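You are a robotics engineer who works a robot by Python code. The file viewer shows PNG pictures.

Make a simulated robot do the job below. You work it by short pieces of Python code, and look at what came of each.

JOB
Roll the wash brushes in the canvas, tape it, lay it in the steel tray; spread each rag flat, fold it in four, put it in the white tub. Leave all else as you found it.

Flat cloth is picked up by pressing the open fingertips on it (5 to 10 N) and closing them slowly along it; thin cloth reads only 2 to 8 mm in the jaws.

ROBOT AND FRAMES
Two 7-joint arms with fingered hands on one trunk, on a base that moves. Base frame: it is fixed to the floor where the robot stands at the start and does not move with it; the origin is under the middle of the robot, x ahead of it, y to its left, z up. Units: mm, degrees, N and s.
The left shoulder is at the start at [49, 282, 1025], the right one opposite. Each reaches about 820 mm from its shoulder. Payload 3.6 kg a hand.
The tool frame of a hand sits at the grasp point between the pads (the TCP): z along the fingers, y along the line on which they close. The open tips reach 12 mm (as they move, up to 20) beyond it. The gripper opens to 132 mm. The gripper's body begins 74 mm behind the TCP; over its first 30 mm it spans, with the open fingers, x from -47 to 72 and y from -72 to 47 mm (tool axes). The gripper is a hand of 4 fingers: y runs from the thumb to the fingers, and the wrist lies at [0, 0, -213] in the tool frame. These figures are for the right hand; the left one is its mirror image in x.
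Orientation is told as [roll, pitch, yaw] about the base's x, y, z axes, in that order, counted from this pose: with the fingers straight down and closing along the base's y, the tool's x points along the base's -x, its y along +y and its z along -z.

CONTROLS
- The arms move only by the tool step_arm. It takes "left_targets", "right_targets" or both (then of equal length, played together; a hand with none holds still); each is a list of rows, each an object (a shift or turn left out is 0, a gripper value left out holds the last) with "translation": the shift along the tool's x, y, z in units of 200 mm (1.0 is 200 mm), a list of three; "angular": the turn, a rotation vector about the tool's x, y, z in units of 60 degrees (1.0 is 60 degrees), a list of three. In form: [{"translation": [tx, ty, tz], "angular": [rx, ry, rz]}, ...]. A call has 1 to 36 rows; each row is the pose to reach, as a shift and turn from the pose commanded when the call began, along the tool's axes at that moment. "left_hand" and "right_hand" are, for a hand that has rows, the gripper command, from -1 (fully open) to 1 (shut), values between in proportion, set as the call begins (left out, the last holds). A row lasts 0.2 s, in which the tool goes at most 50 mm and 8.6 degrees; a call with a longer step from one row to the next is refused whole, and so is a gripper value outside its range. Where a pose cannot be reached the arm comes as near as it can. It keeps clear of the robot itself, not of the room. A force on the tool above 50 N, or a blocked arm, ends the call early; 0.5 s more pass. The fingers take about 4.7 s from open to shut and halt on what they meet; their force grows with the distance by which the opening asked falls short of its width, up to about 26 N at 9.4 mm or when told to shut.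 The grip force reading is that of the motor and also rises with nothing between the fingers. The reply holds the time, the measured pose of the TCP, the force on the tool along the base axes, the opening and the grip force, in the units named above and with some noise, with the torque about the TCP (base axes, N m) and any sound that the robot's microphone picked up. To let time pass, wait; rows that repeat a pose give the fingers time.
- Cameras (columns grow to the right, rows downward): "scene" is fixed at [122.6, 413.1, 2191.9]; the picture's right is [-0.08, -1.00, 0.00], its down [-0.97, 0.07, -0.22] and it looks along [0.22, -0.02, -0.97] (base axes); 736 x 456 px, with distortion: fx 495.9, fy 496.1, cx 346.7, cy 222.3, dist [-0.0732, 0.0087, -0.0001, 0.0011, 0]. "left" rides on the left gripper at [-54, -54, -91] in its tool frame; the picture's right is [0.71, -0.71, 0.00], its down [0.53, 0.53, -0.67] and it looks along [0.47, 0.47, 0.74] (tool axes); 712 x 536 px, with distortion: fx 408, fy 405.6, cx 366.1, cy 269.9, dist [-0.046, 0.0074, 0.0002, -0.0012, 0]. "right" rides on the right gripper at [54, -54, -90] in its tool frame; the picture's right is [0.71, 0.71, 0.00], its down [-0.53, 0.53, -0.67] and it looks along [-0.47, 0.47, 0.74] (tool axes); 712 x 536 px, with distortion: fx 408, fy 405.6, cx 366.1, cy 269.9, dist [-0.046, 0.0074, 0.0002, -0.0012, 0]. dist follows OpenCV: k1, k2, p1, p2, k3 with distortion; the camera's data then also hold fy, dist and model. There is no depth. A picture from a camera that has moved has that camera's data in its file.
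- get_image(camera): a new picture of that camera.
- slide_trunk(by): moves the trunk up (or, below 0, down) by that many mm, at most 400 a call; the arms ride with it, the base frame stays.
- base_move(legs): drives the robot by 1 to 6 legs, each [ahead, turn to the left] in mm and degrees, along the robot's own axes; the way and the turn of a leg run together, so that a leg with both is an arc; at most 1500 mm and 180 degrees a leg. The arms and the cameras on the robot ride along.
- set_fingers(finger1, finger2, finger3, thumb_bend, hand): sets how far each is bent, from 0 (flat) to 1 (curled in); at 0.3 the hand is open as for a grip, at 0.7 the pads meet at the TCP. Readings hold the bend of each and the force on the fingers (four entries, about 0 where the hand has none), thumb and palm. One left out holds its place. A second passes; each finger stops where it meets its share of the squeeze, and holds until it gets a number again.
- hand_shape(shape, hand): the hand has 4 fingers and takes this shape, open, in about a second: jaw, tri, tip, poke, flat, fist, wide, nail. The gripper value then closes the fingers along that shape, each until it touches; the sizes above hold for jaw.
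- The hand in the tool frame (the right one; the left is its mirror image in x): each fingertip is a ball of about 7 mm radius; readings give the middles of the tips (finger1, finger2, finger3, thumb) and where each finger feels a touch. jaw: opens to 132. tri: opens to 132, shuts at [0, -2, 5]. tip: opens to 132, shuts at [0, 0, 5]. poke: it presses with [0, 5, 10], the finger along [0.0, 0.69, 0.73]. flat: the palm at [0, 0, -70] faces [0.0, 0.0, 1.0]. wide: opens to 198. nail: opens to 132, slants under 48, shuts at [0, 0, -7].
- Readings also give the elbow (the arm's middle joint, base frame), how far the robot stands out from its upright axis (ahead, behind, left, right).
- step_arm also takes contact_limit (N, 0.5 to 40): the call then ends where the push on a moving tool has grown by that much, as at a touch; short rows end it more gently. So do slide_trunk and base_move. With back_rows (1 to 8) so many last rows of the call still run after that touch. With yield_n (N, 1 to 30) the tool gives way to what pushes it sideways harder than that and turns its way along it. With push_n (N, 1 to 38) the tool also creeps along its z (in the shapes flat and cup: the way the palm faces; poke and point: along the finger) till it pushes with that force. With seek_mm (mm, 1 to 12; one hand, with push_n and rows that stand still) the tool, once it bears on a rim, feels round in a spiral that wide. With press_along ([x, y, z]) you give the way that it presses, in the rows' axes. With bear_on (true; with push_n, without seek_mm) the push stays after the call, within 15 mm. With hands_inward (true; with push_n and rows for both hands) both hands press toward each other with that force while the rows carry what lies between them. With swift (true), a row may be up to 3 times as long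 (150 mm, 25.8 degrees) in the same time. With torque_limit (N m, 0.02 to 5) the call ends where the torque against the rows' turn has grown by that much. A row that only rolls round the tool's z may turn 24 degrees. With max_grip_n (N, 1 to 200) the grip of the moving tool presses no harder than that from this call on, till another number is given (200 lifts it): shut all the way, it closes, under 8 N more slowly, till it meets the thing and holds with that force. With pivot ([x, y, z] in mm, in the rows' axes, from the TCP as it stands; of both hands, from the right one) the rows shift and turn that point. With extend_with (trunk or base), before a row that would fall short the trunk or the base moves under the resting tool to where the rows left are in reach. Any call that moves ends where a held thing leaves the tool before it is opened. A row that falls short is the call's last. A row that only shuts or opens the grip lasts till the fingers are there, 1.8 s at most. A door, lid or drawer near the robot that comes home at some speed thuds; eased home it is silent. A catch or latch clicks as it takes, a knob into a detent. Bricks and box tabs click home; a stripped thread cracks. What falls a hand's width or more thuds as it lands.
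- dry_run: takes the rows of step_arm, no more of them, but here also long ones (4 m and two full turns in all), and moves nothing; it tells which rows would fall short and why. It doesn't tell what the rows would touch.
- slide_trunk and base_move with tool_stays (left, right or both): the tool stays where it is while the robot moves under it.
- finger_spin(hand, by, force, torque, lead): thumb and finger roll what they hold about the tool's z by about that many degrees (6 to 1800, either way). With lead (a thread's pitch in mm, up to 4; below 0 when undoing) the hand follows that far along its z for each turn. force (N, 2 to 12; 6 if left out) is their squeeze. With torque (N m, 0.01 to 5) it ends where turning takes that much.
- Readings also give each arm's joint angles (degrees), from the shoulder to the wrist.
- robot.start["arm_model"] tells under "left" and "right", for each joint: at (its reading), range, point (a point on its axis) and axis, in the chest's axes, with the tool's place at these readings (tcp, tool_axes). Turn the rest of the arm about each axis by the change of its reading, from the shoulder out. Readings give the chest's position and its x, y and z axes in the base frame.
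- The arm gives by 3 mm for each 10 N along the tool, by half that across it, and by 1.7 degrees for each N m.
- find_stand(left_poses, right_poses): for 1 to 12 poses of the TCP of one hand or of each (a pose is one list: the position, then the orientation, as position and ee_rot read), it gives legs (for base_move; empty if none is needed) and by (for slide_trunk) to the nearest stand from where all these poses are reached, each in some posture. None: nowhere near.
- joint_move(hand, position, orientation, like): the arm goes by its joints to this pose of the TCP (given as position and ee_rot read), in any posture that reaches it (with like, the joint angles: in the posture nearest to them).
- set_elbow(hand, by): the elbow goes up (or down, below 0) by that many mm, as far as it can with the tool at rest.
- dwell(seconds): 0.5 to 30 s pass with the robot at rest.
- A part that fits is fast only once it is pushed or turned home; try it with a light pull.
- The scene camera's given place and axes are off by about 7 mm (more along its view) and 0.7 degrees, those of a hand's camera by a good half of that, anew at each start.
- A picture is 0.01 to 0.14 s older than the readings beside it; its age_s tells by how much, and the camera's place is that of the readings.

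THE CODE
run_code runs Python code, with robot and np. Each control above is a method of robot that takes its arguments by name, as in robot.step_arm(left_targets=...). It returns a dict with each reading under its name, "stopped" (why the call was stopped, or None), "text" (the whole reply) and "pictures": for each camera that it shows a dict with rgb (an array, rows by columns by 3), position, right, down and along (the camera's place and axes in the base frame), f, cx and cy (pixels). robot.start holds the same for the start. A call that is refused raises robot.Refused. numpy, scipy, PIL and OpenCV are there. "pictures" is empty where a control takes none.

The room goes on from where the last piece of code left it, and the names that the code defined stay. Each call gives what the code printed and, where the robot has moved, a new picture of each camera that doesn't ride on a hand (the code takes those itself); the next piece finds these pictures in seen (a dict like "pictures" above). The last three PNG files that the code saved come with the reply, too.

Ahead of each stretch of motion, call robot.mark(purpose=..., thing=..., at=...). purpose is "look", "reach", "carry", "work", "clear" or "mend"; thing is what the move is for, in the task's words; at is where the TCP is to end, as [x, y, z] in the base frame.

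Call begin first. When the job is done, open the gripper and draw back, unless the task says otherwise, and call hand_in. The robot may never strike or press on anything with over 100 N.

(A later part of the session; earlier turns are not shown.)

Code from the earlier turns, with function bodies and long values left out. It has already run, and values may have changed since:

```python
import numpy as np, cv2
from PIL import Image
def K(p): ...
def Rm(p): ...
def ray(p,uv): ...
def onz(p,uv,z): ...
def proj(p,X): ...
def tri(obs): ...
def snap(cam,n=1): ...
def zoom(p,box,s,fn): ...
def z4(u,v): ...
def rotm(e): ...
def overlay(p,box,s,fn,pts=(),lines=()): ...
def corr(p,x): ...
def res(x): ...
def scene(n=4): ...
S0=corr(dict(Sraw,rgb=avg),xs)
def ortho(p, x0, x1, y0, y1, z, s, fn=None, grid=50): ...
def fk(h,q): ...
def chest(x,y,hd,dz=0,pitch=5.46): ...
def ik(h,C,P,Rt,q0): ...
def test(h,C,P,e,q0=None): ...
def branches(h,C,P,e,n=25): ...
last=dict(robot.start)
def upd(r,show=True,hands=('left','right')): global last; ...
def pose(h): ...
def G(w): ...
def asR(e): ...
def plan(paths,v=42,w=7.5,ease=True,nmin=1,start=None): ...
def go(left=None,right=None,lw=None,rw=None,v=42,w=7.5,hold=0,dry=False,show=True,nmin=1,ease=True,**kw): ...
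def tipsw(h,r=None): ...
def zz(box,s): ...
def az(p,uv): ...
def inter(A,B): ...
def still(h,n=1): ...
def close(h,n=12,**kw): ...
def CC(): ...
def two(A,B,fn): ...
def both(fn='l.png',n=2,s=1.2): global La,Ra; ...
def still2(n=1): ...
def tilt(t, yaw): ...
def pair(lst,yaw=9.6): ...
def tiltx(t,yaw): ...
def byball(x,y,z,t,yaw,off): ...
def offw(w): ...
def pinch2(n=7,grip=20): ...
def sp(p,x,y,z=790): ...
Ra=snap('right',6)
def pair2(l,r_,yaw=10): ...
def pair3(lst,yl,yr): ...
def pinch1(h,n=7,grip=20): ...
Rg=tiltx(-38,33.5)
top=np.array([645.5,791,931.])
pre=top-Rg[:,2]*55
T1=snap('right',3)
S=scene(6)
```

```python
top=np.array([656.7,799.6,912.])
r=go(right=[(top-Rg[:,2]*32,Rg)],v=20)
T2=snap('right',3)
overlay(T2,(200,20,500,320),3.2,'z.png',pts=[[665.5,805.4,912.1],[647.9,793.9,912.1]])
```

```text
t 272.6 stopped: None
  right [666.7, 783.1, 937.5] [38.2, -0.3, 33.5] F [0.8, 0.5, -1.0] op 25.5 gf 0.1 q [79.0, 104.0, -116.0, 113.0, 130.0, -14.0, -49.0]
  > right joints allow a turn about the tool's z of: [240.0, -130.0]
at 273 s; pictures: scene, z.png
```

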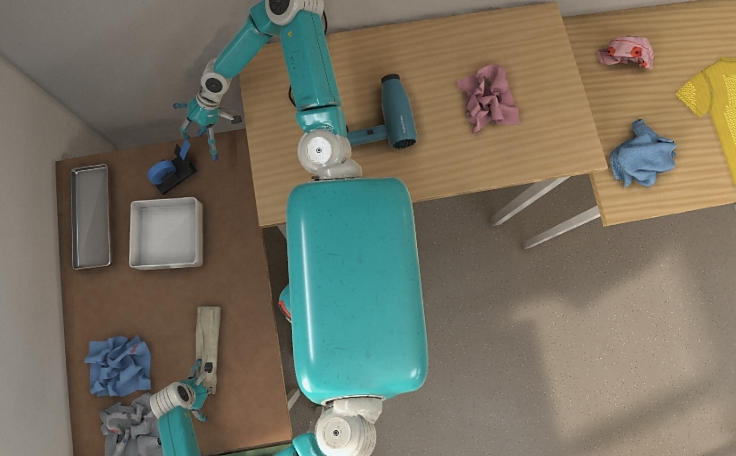

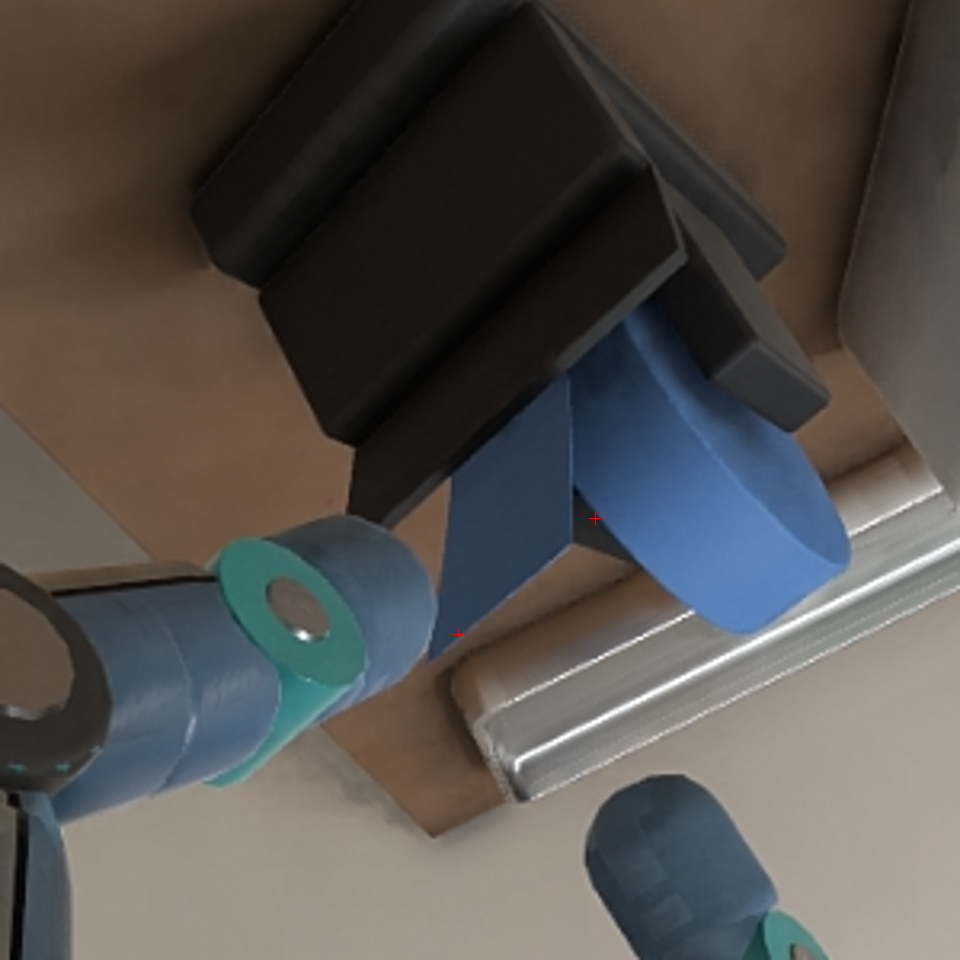

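```python
f1=lambda u,v:(270+u/6-.5,40+v/6-.5); f2=lambda u,v:(200+u/3.2-.5,20+v/3.2-.5)
Pt=[]
for a,b in (((226,845),(429,660)),((437,650),(574,542)),((281,603),(452,477)),((460,420),(568,376)),((645,232),(686,258)),((604,95),(653,168))):
    X,e=tri([(T1,f1(*a)),(T2,f2(*b))]); Pt.append(X); P,Rr=pose('right'); print(X.round(1),e,'tool',(Rr.T@(X-P)).round(1))
print(np.linalg.norm(Pt[0]-Pt[1]),np.linalg.norm(Pt[2]-Pt[3]),np.linalg.norm(Pt[0]-Pt[2]),np.linalg.norm(Pt[1]-Pt[3]))
# where the camera sees the own finger tips
print([proj(T2,t)[0].round(1) for t in tipsw('right')], last['right_fingertips'])
print('seen f2 centre approx',f2(660,850),'thumb',f2(355,605))
```

```text
[669.1 811.6 910.6] [0.4, 0.4] tool [-17.5   0.9  35.1]
[649.3 802.3 909.3] [0.1, 0.1] tool [ 4.1  2.7 38. ]
[653.2 838.7 873.1] [0.0, 0.0] tool [-19.1   2.4  84. ]
[634.6 822.4 876.1] [0.3, 0.3] tool [ 5.4  1.7 79.4]
[613.3 818.9 869.2] [0.1, 0.1] tool [25.2  4.4 90.3]
[607.  825.6 847.8] [0.2, 0.2] tool [ 26.8  -1.7 112.7]
21.87910577167338 24.906452327141924 48.9090055207606 41.428039059652214
[array([763.4,  -5.8]), array([408.4, 280.9]), array([190.6, 408.9]), array([316.7, 207.5])] [[96.5, 0.6, -8.9], [0.2, 19.1, 4.8], [-96.0, 0.1, -10.0], [0.2, -19.5, 5.8]]
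seen f2 centre approx (405.75, 285.125) thumb (310.4375, 208.5625)
at 273 s; pictures: none, as the robot has not moved
```

```python
P,Rr=pose('right')
r=go(right=[(P+Rr@[-6,1.8,18],None),(P+Rr@[-6,1.8,42],None)],v=14,rw=16)
T3=snap('right',2)
r=close('right',15)
T4=snap('right',2)
two(*[Image.fromarray(q['rgb']).crop((220,100,500,380)).resize((900,900),Image.BICUBIC) for q in (T3,T4)],'z.png')
print(last['right_fingertips'])
```

```text
t 274.0 stopped: None
  right [656.3, 809.7, 905.7] [38.1, -0.2, 33.5] F [0.6, 0.6, -1.0] op 15.7 gf 0.1 q [78.0, 96.0, -118.0, 108.0, 140.0, -9.0, -56.0]
  > right joints allow a turn about the tool's z of: [250.0, -140.0]
t 275.2 stopped: None
  right [656.4, 809.5, 905.8] [38.2, -0.2, 33.5] F [0.6, 0.7, -0.9] op 0.0 gf 15.3 q [78.0, 96.0, -118.0, 108.0, 140.0, -9.0, -56.0]
  > right joints allow a turn about the tool's z of: [250.0, -140.0]
[[89.1, 0.9, -3.3], [0.0, 5.6, 6.2], [-90.9, -0.5, -5.0], [0.2, -4.4, 6.5]]
at 275 s; pictures: scene, z.png
```

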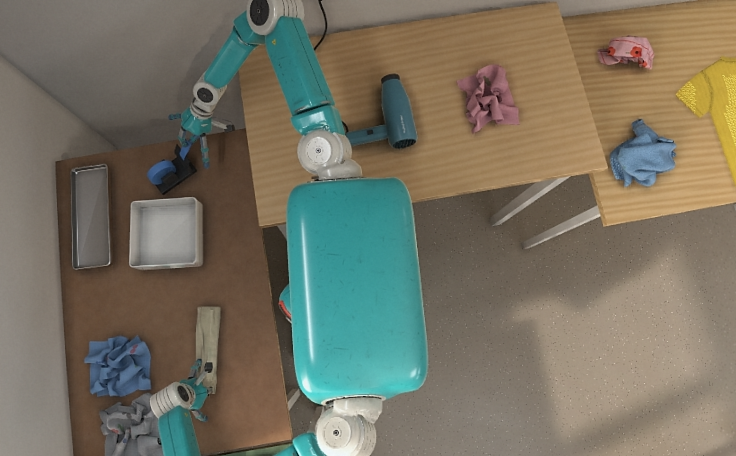

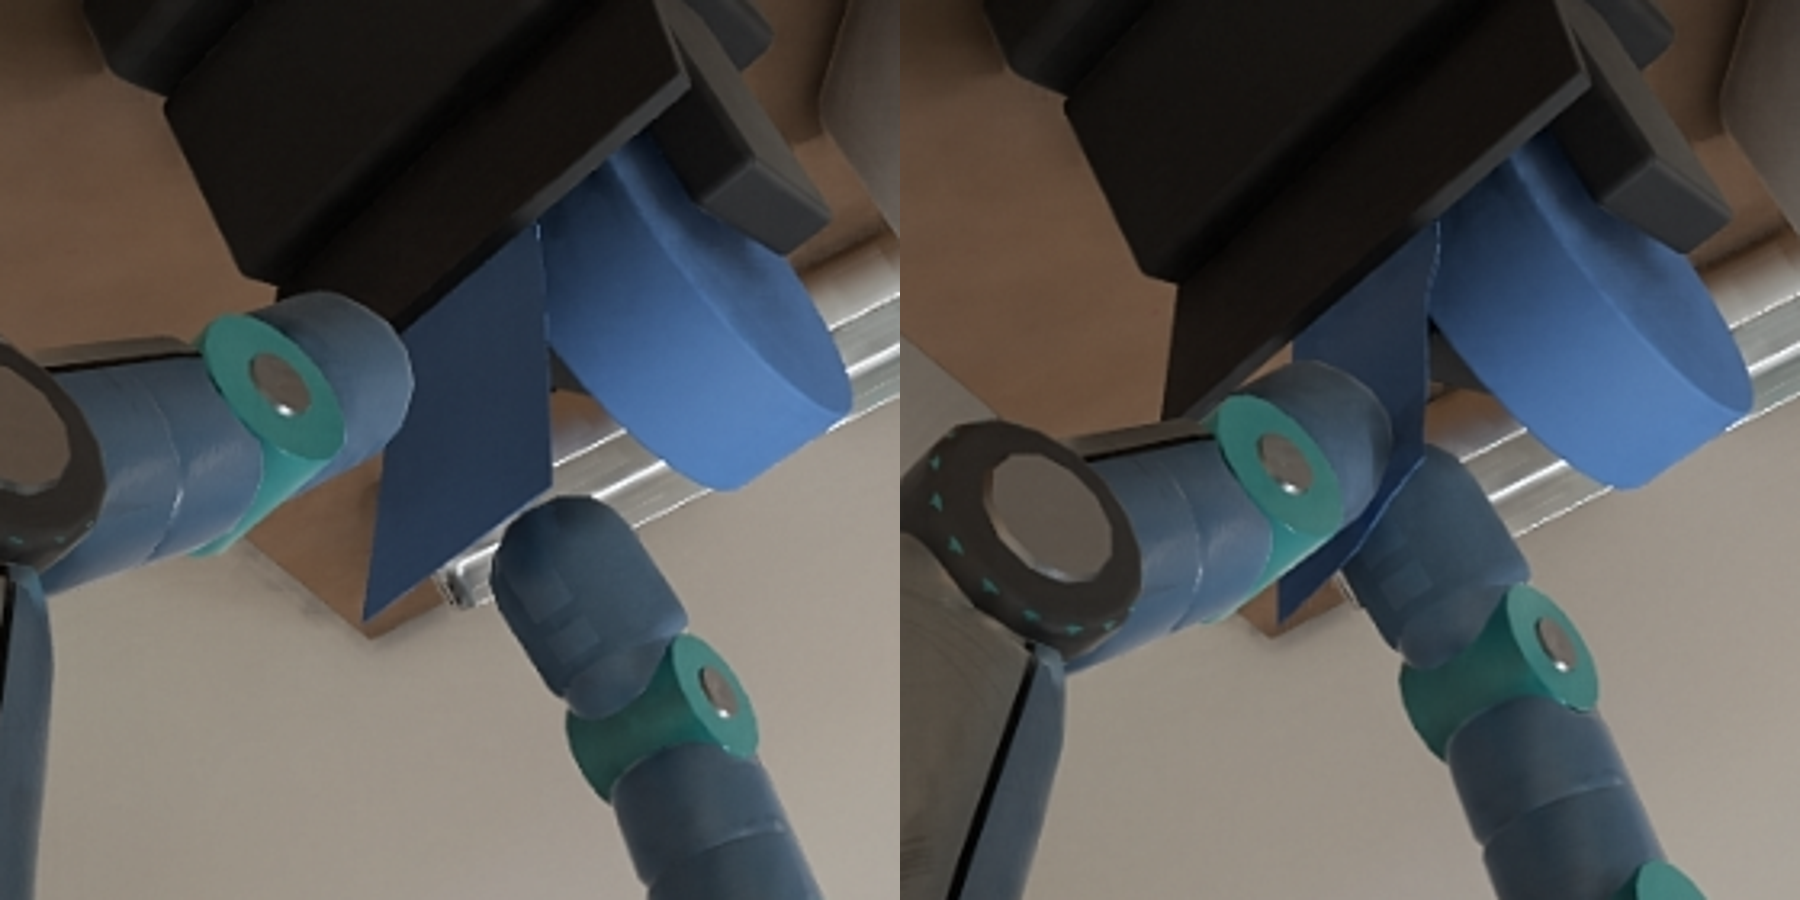

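```python
P,Rr=pose('right')
robot.mark(purpose='work',thing='tape strip: peel it off the dispenser',at=(P+Rr@[0,62,6]).tolist())
r=go(right=[(P+Rr@[0,18,4],tiltx(-28,33.5)),(P+Rr@[0,38,8],tiltx(-18,33.5))],v=7,contact_limit=7)
T4=snap('right',2); Image.fromarray(T4['rgb']).resize((1068,804),Image.BICUBIC).save('z.png')
```

```text
t 278.2 stopped: None
  right [637.4, 838.1, 922.8] [18.0, -0.2, 33.9] F [0.5, 0.1, -3.6] op 0.0 gf 14.9 q [100.0, 82.0, -132.0, 102.0, 111.0, -29.0, -14.0]
  > right joints allow a turn about the tool's z of: [190.0, -160.0]
at 278 s; pictures: scene, z.png
```

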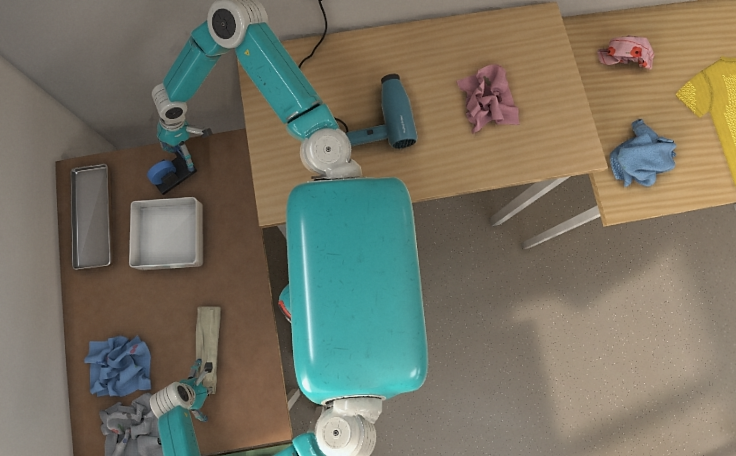

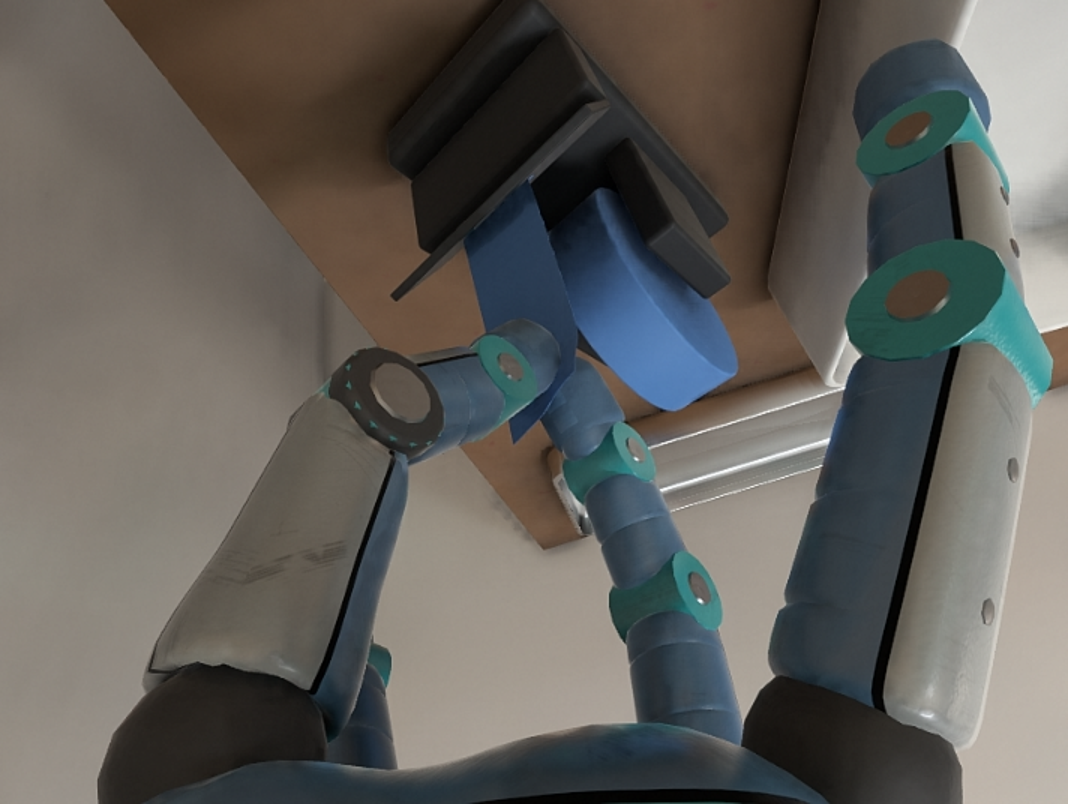

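```python
P,Rr=pose('right')
r=go(right=[(P+[-10,15,18],tiltx(-12,33.5)),(P+[-14,21,42],tiltx(-10,33.5))],v=7,contact_limit=7)
T4=snap('right',2); Image.fromarray(T4['rgb']).resize((1068,804),Image.BICUBIC).save('z.png')
```

```text
t 283.9 stopped: None
  right [623.5, 859.0, 964.6] [10.0, 0.4, 33.5] F [0.3, 0.3, -0.4] op 0.0 gf 14.2 q [100.0, 79.0, -122.0, 96.0, 112.0, -48.0, -10.0]
  > right joints allow a turn about the tool's z of: [190.0, -160.0]
at 284 s; pictures: scene, z.png
```

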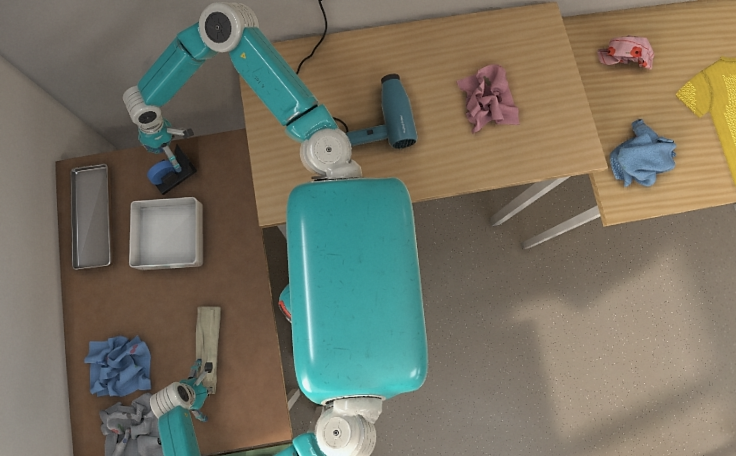

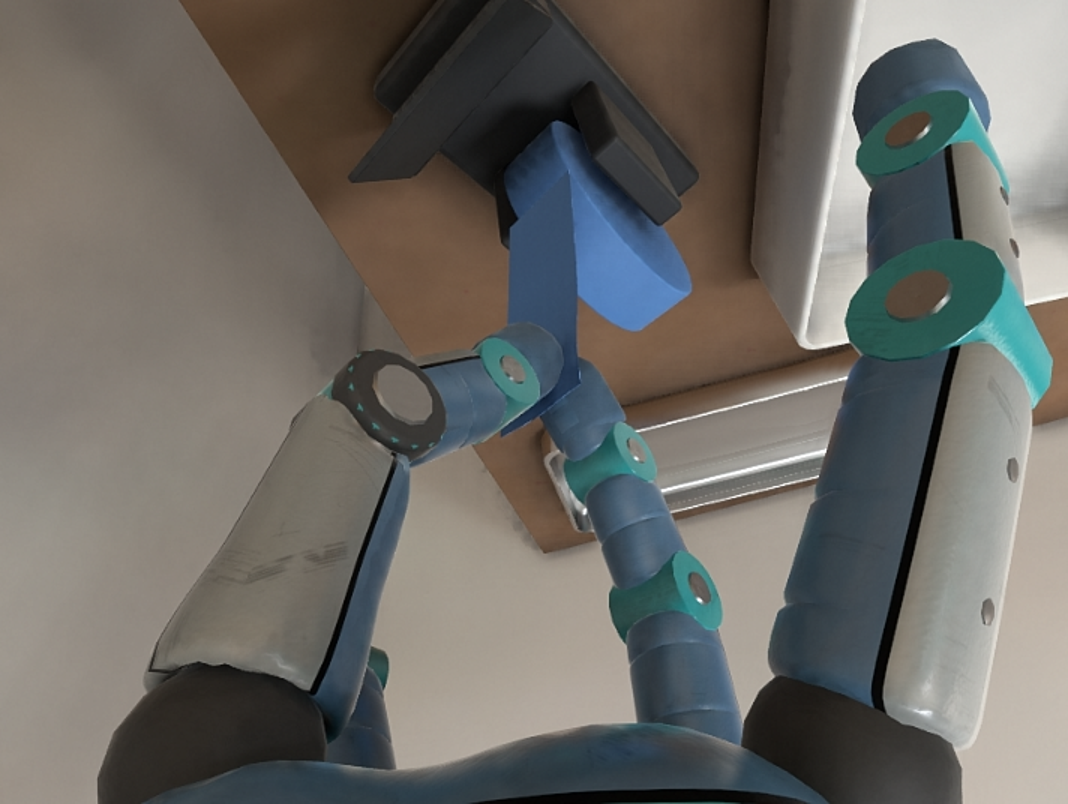

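```python
P,Rr=pose('right')
for y0 in (-3,0,3):
    Q=[]
    for uv in ((570/1.5,172/1.5),(511/1.5,226/1.5),(580/1.5,380/1.5),(501/1.5,435/1.5)):
        o,dd=ray(T4,uv); o=Rr.T@(o-P); dd=Rr.T@dd; Q.append(o+dd*(y0-o[1])/dd[1])
    print(y0,np.round(Q,1).tolist(),np.linalg.norm(Q[0]-Q[1]).round(1),np.linalg.norm(Q[2]-Q[3]).round(1))
Rl=tiltx(-30,0)
r=go(right=[([450,830,985],tiltx(-14,20)),([230,790,950],tiltx(-24,6)),([112,775,895],Rl),([112,750,830],tiltx(-38,0))],dry=True)
```

```text
-3 [[11.5, -3.0, 84.2], [-13.6, -3.0, 86.3], [10.6, -3.0, -9.2], [-9.7, -3.0, -8.2]] 25.1 20.3
0 [[9.0, 0.0, 94.4], [-17.6, 0.0, 96.7], [8.0, 0.0, -4.4], [-13.5, 0.0, -3.3]] 26.6 21.5
3 [[6.4, 3.0, 104.7], [-21.5, 3.0, 107.0], [5.4, 3.0, 0.4], [-17.3, 3.0, 1.5]] 28.1 22.7
rows 17 every row is in reach
right fingertips at the last pose, as now bent (base frame): [[37.0, 755.0, 824.0], [112.0, 762.0, 826.0], [194.0, 753.0, 826.0], [112.0, 752.0, 821.0]]
at 284 s; pictures: scene
```

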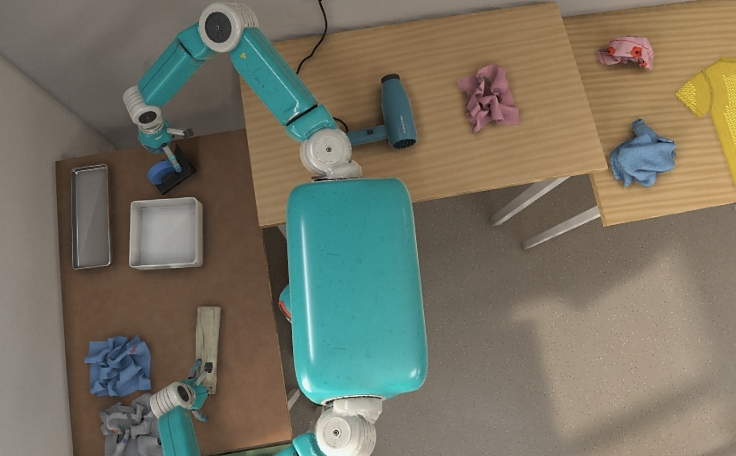

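```python
robot.mark(purpose='carry',thing='tape strip to the seam of the canvas roll',at=[112,775,895])
PLn,RLn=pose('left')
r=go(left=[(PLn,RLn),(PLn,RLn)],right=[([480,835,985],tiltx(-13,22)),([330,810,975],tiltx(-19,12))],lw=20)
r=go(left=[(PLn+[-2,0,25],None),([-75,825,865],[0,0,4])],right=[([200,788,945],tiltx(-26,4)),([112,775,895],Rl)])
both('l.png')
S=scene(4); ortho(S,-100,300,640,920,795,3,'s.png',grid=20)
```

```text
t 286.3 stopped: None
  left [-14.3, 807.4, 799.8] [-3.7, -0.1, 4.1] F [-0.1, -0.1, 0.7] op 21.3 gf 0.0 q [73.0, 46.0, -100.0, 93.0, -96.0, 59.0, -113.0]
  right [329.7, 810.9, 973.3] [19.0, -0.3, 11.7] F [0.4, 0.4, -0.5] op 0.0 gf 15.1 q [110.0, 45.0, -114.0, 119.0, 75.0, -49.0, 90.0]
  > left joints allow a turn about the tool's z of: [60.0, -290.0]
  > right joints allow a turn about the tool's z of: [90.0, -280.0]
t 288.8 stopped: None
  left [-75.1, 824.8, 865.3] [-0.4, 0.0, 4.0] F [-0.1, 0.0, 0.2] op 21.3 gf 0.0 q [78.0, 59.0, -99.0, 101.0, -93.0, 60.0, -118.0]
  right [111.8, 773.9, 895.1] [30.0, -0.1, 0.2] F [0.7, 0.6, -0.3] op 0.0 gf 14.8 q [99.0, 0.0, -103.0, 90.0, 62.0, -71.0, 120.0]
  > left joints allow a turn about the tool's z of: [50.0, -290.0]
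  > right joints allow a turn about the tool's z of: [90.0, -10.0]
at 289 s; pictures: scene, l.png, s.png
```

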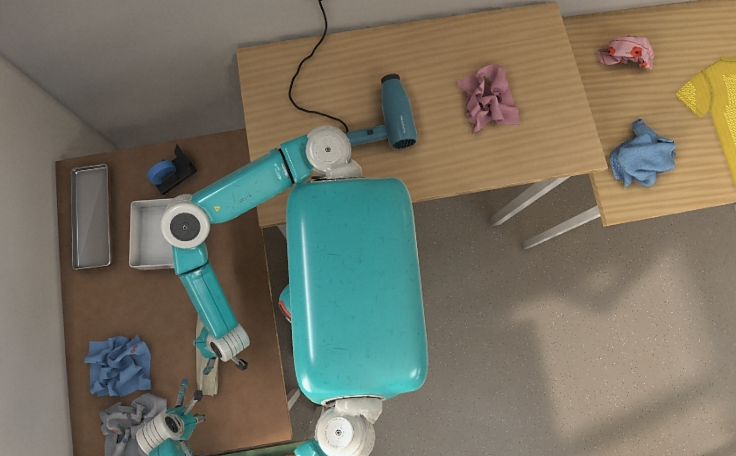

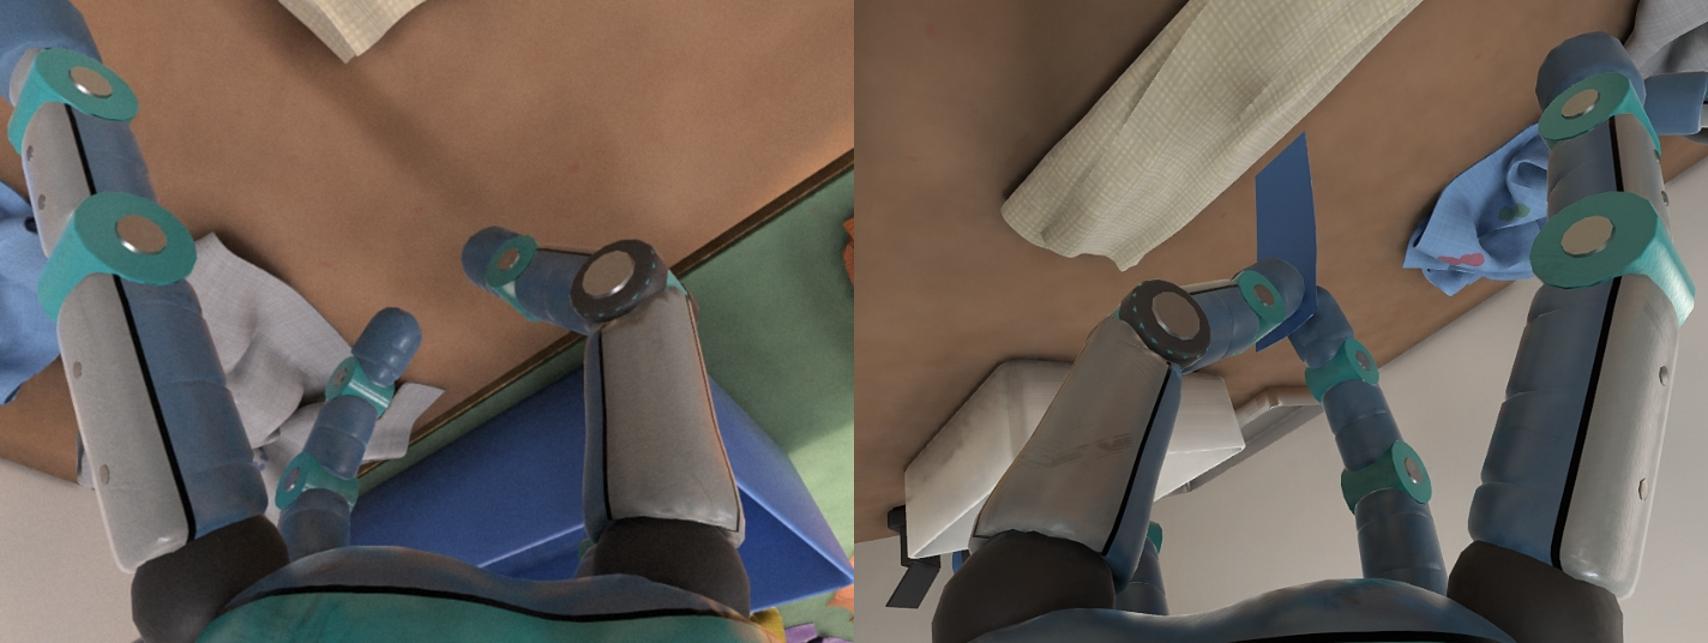

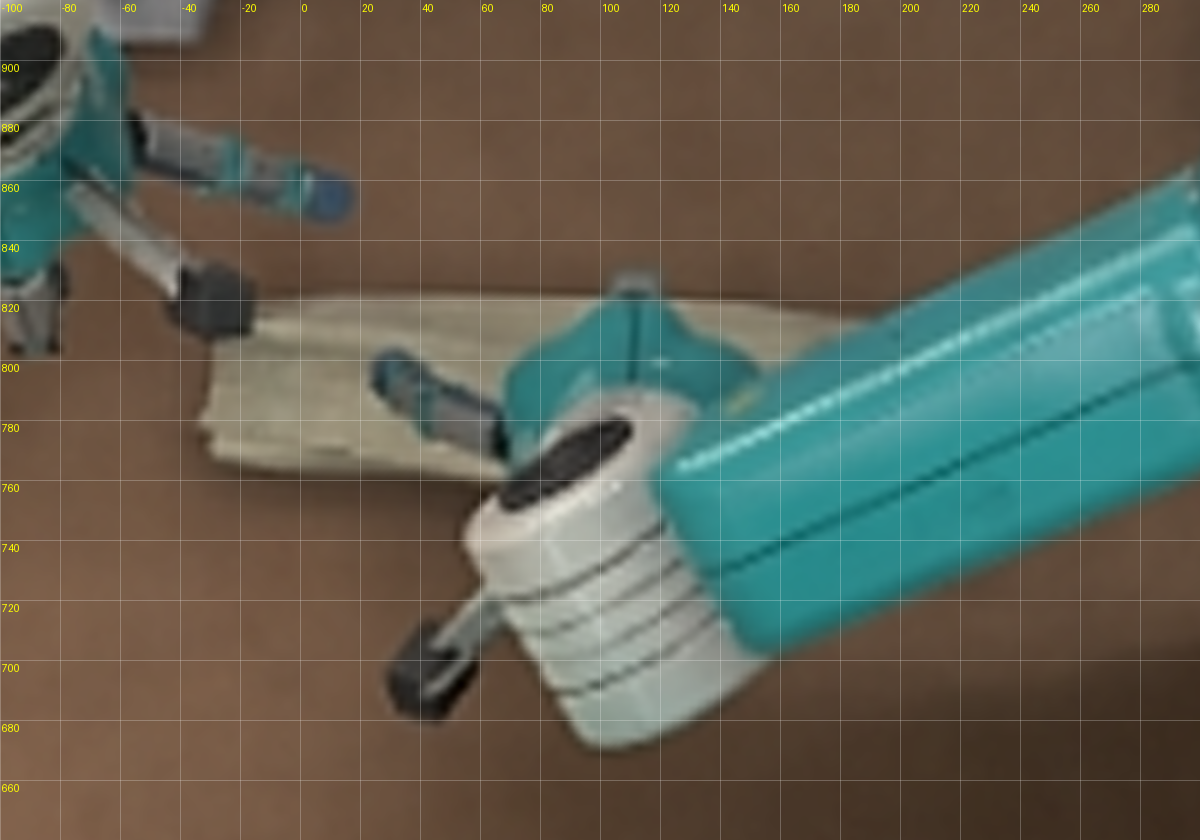

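```python
R1=Ra
r=go(right=[([118,768,868],tiltx(-36,0))],v=15)
R2=snap('right',3)
two(ortho(R1,20,220,730,860,800,4.5,grid=20),ortho(R2,20,220,730,860,800,4.5,grid=20),'o.png')
two(Image.fromarray(R1['rgb']).crop((100,0,480,260)).resize((950,650),Image.BICUBIC),Image.fromarray(R2['rgb']).crop((100,0,480,260)).resize((950,650),Image.BICUBIC),'z.png')
```

```text
t 289.9 stopped: None
  right [117.7, 767.7, 867.5] [36.0, -0.1, 0.2] F [0.6, 0.8, -0.2] op 0.0 gf 15.4 q [94.0, -2.0, -106.0, 91.0, 52.0, -75.0, 126.0]
  > right joints allow a turn about the tool's z of: [90.0, 0.0]
at 290 s; pictures: scene, o.png, z.png
```

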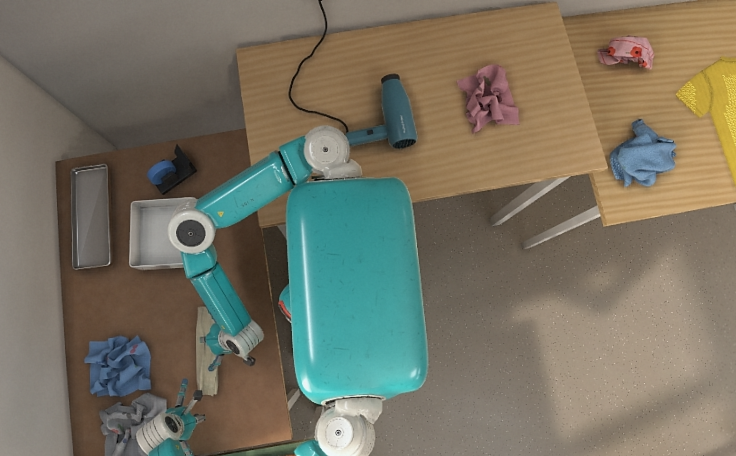

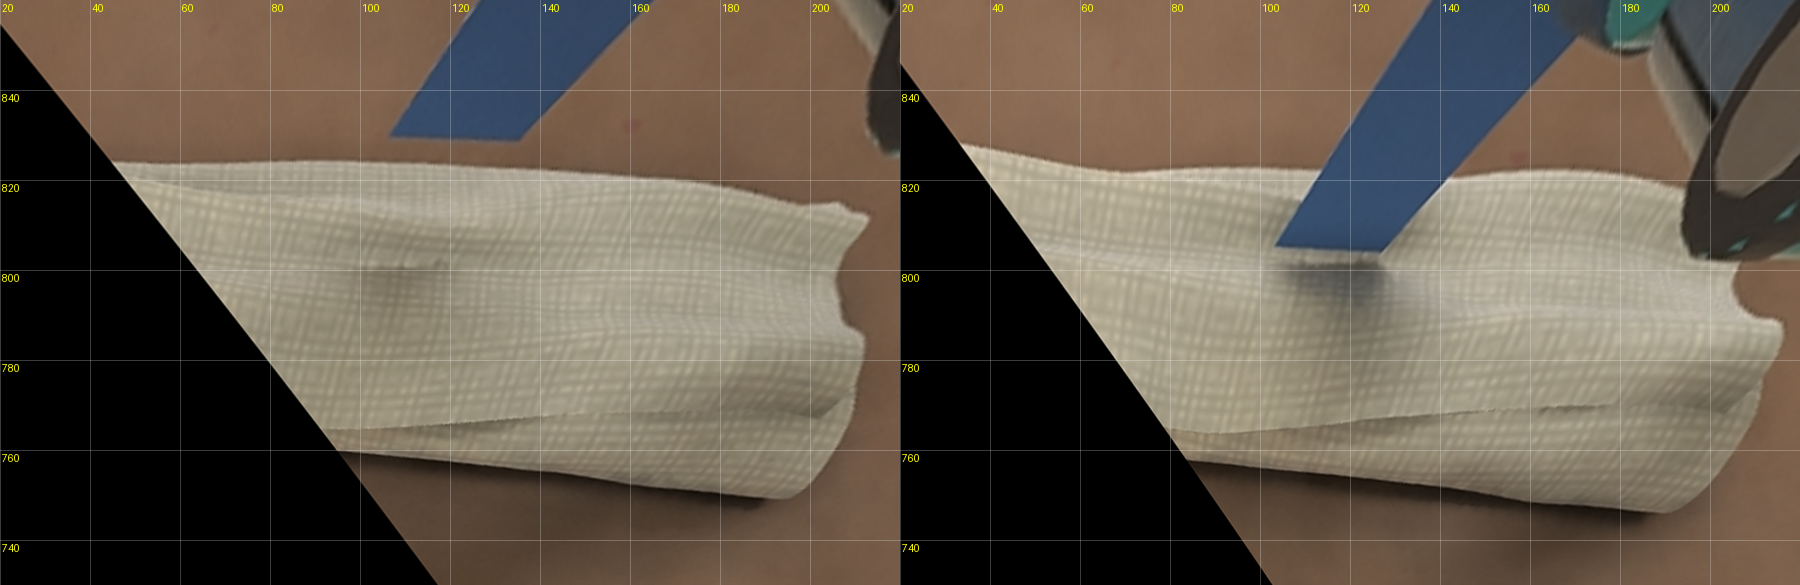

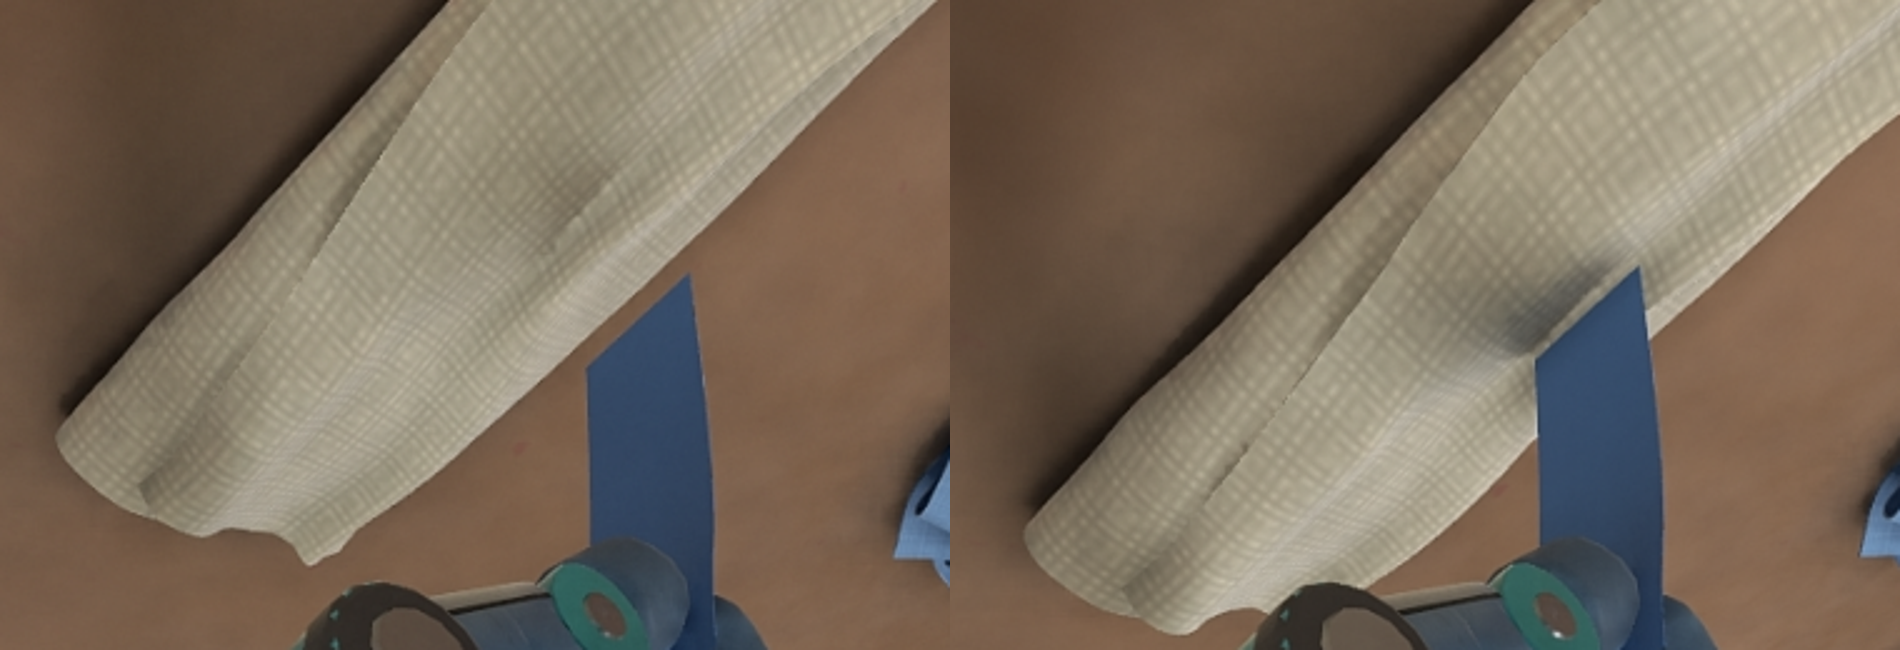

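```python
robot.mark(purpose='work',thing='tape strip: lay it across the seam',at=[136,749,820])
r=go(right=[([132,777,868],tiltx(-37,0)),([136,778,856],tiltx(-38,0)),([136,768,842],tiltx(-40,0))],v=9)
R3=snap('right',3)
two(Image.fromarray(R3['rgb']).crop((150,0,530,320)).resize((950,800),Image.BICUBIC),ortho(R3,40,220,720,860,800,4.5,grid=20),'z.png')
```

```text
t 291.9 stopped: None
  right [136.0, 769.0, 841.9] [39.8, 0.0, -0.2] F [0.8, 0.9, -0.3] op 0.0 gf 14.9 q [90.0, -3.0, -110.0, 91.0, 45.0, -77.0, 131.0]
  > right joints allow a turn about the tool's z of: [90.0, 0.0]
at 292 s; pictures: scene, z.png
```

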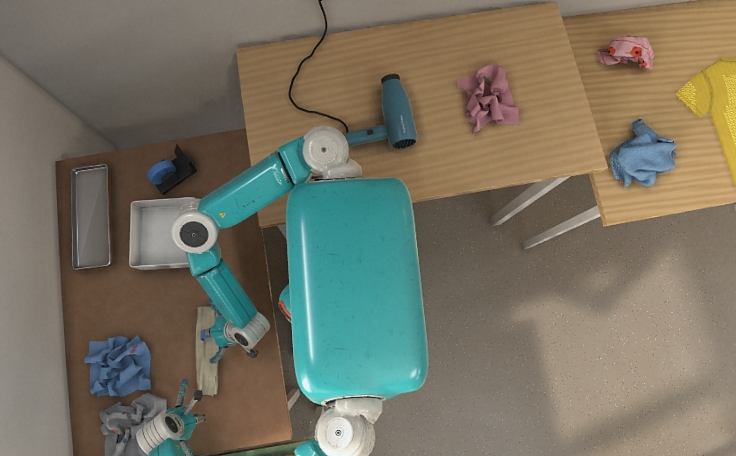

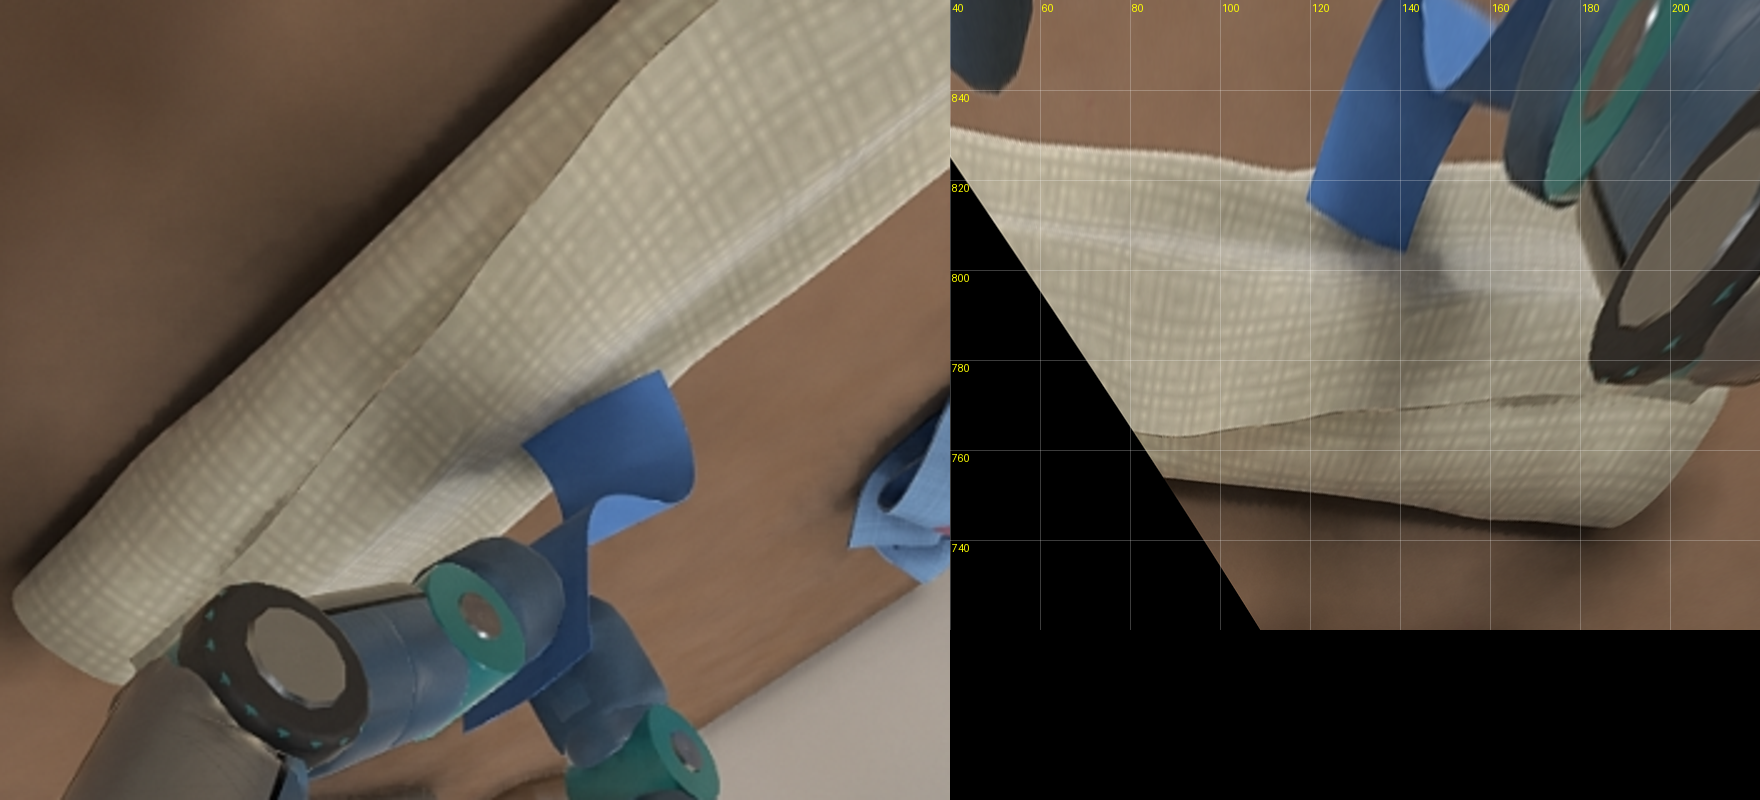

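```python
r=go(right=[([133,755,842],tiltx(-38,0))],v=6)
R3=snap('right',3)
two(Image.fromarray(R3['rgb']).crop((150,0,530,320)).resize((950,800),Image.BICUBIC),ortho(R3,40,220,720,860,800,4.5,grid=20),'z.png')
```

```text
t 293.1 stopped: None
  right [133.5, 755.0, 842.6] [38.2, 0.1, -0.2] F [0.9, 0.8, -0.2] op 0.0 gf 14.8 q [91.0, -3.0, -110.0, 93.0, 47.0, -77.0, 132.0]
  > right joints allow a turn about the tool's z of: [90.0, 0.0]
at 293 s; pictures: scene, z.png
```

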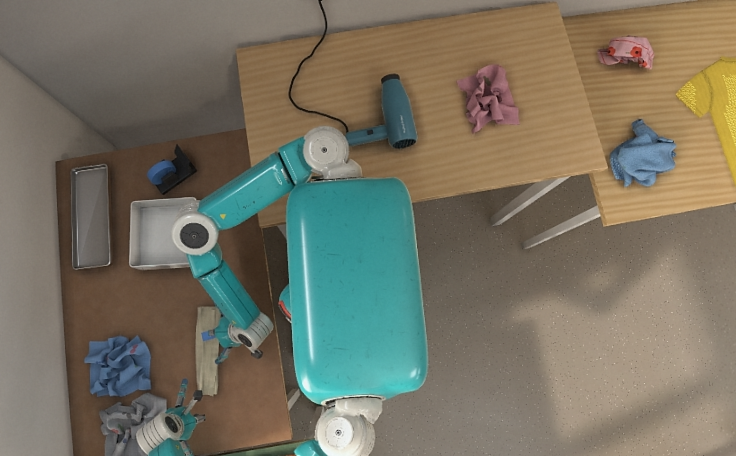

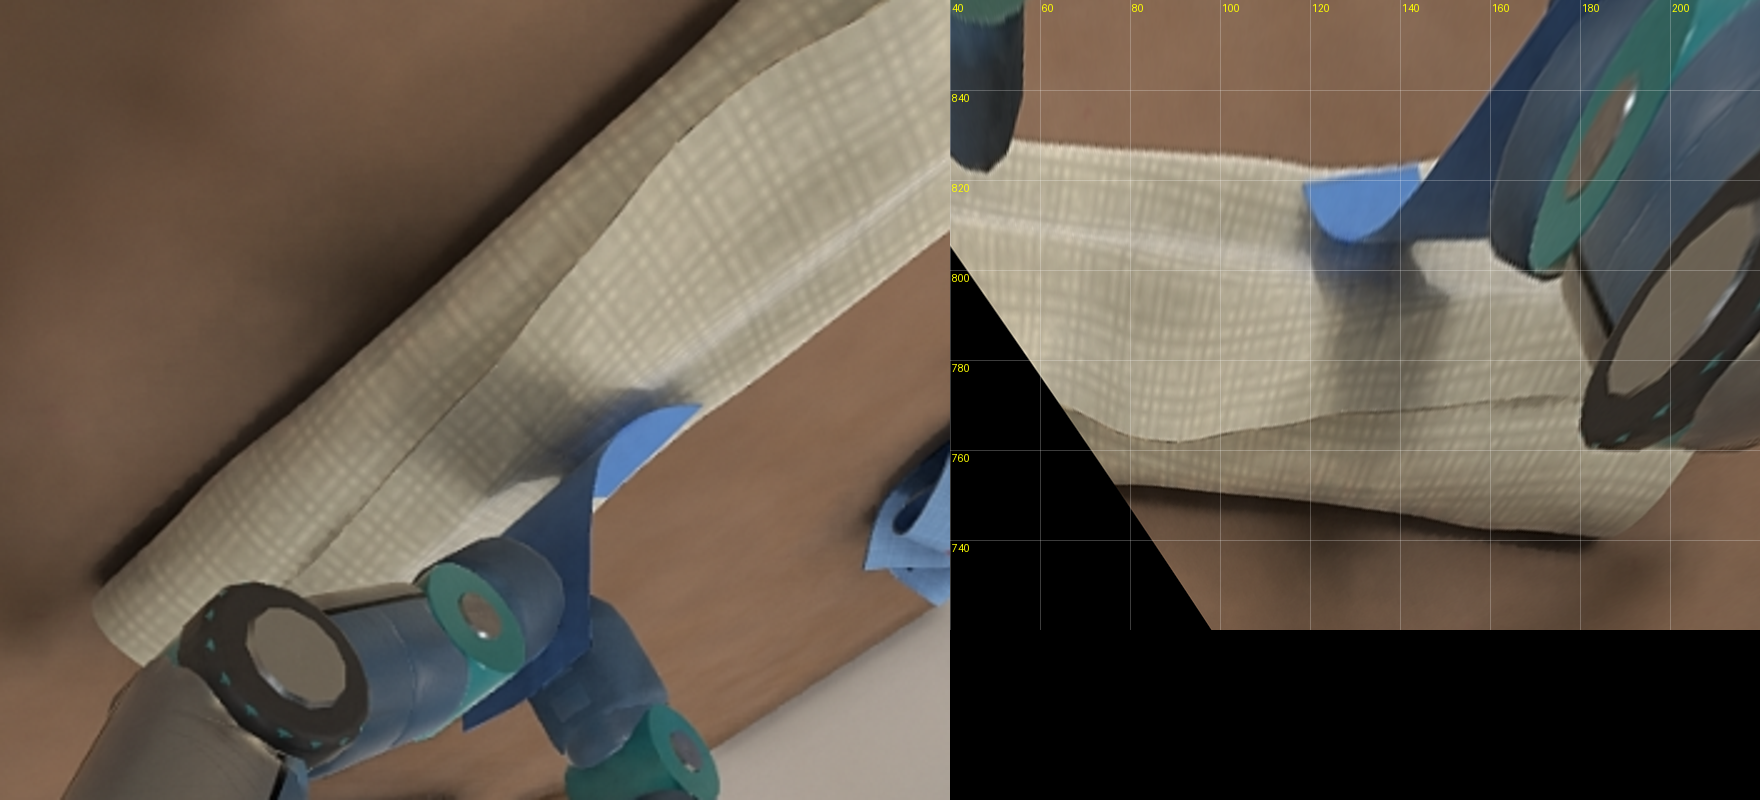

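```python
r=go(right=[([133,746,830],tiltx(-37,0)),([133,740,816],tiltx(-36,0))],v=7)
R3=snap('right',3)
two(Image.fromarray(R3['rgb']).crop((150,0,530,360)).resize((950,900),Image.BICUBIC),ortho(R3,40,220,720,860,800,4.5,grid=20),'z.png')
S=scene(4); ortho(S,0,240,680,880,800,5,'s.png',grid=20)
```

```text
t 294.9 stopped: None
  right [132.6, 740.2, 816.2] [35.8, 0.1, 0.1] F [0.8, 0.8, -0.3] op 0.0 gf 15.1 q [85.0, -4.0, -109.0, 91.0, 44.0, -78.0, 130.0]
  > right joints allow a turn about the tool's z of: [90.0, 0.0]
at 295 s; pictures: scene, z.png, s.png
```

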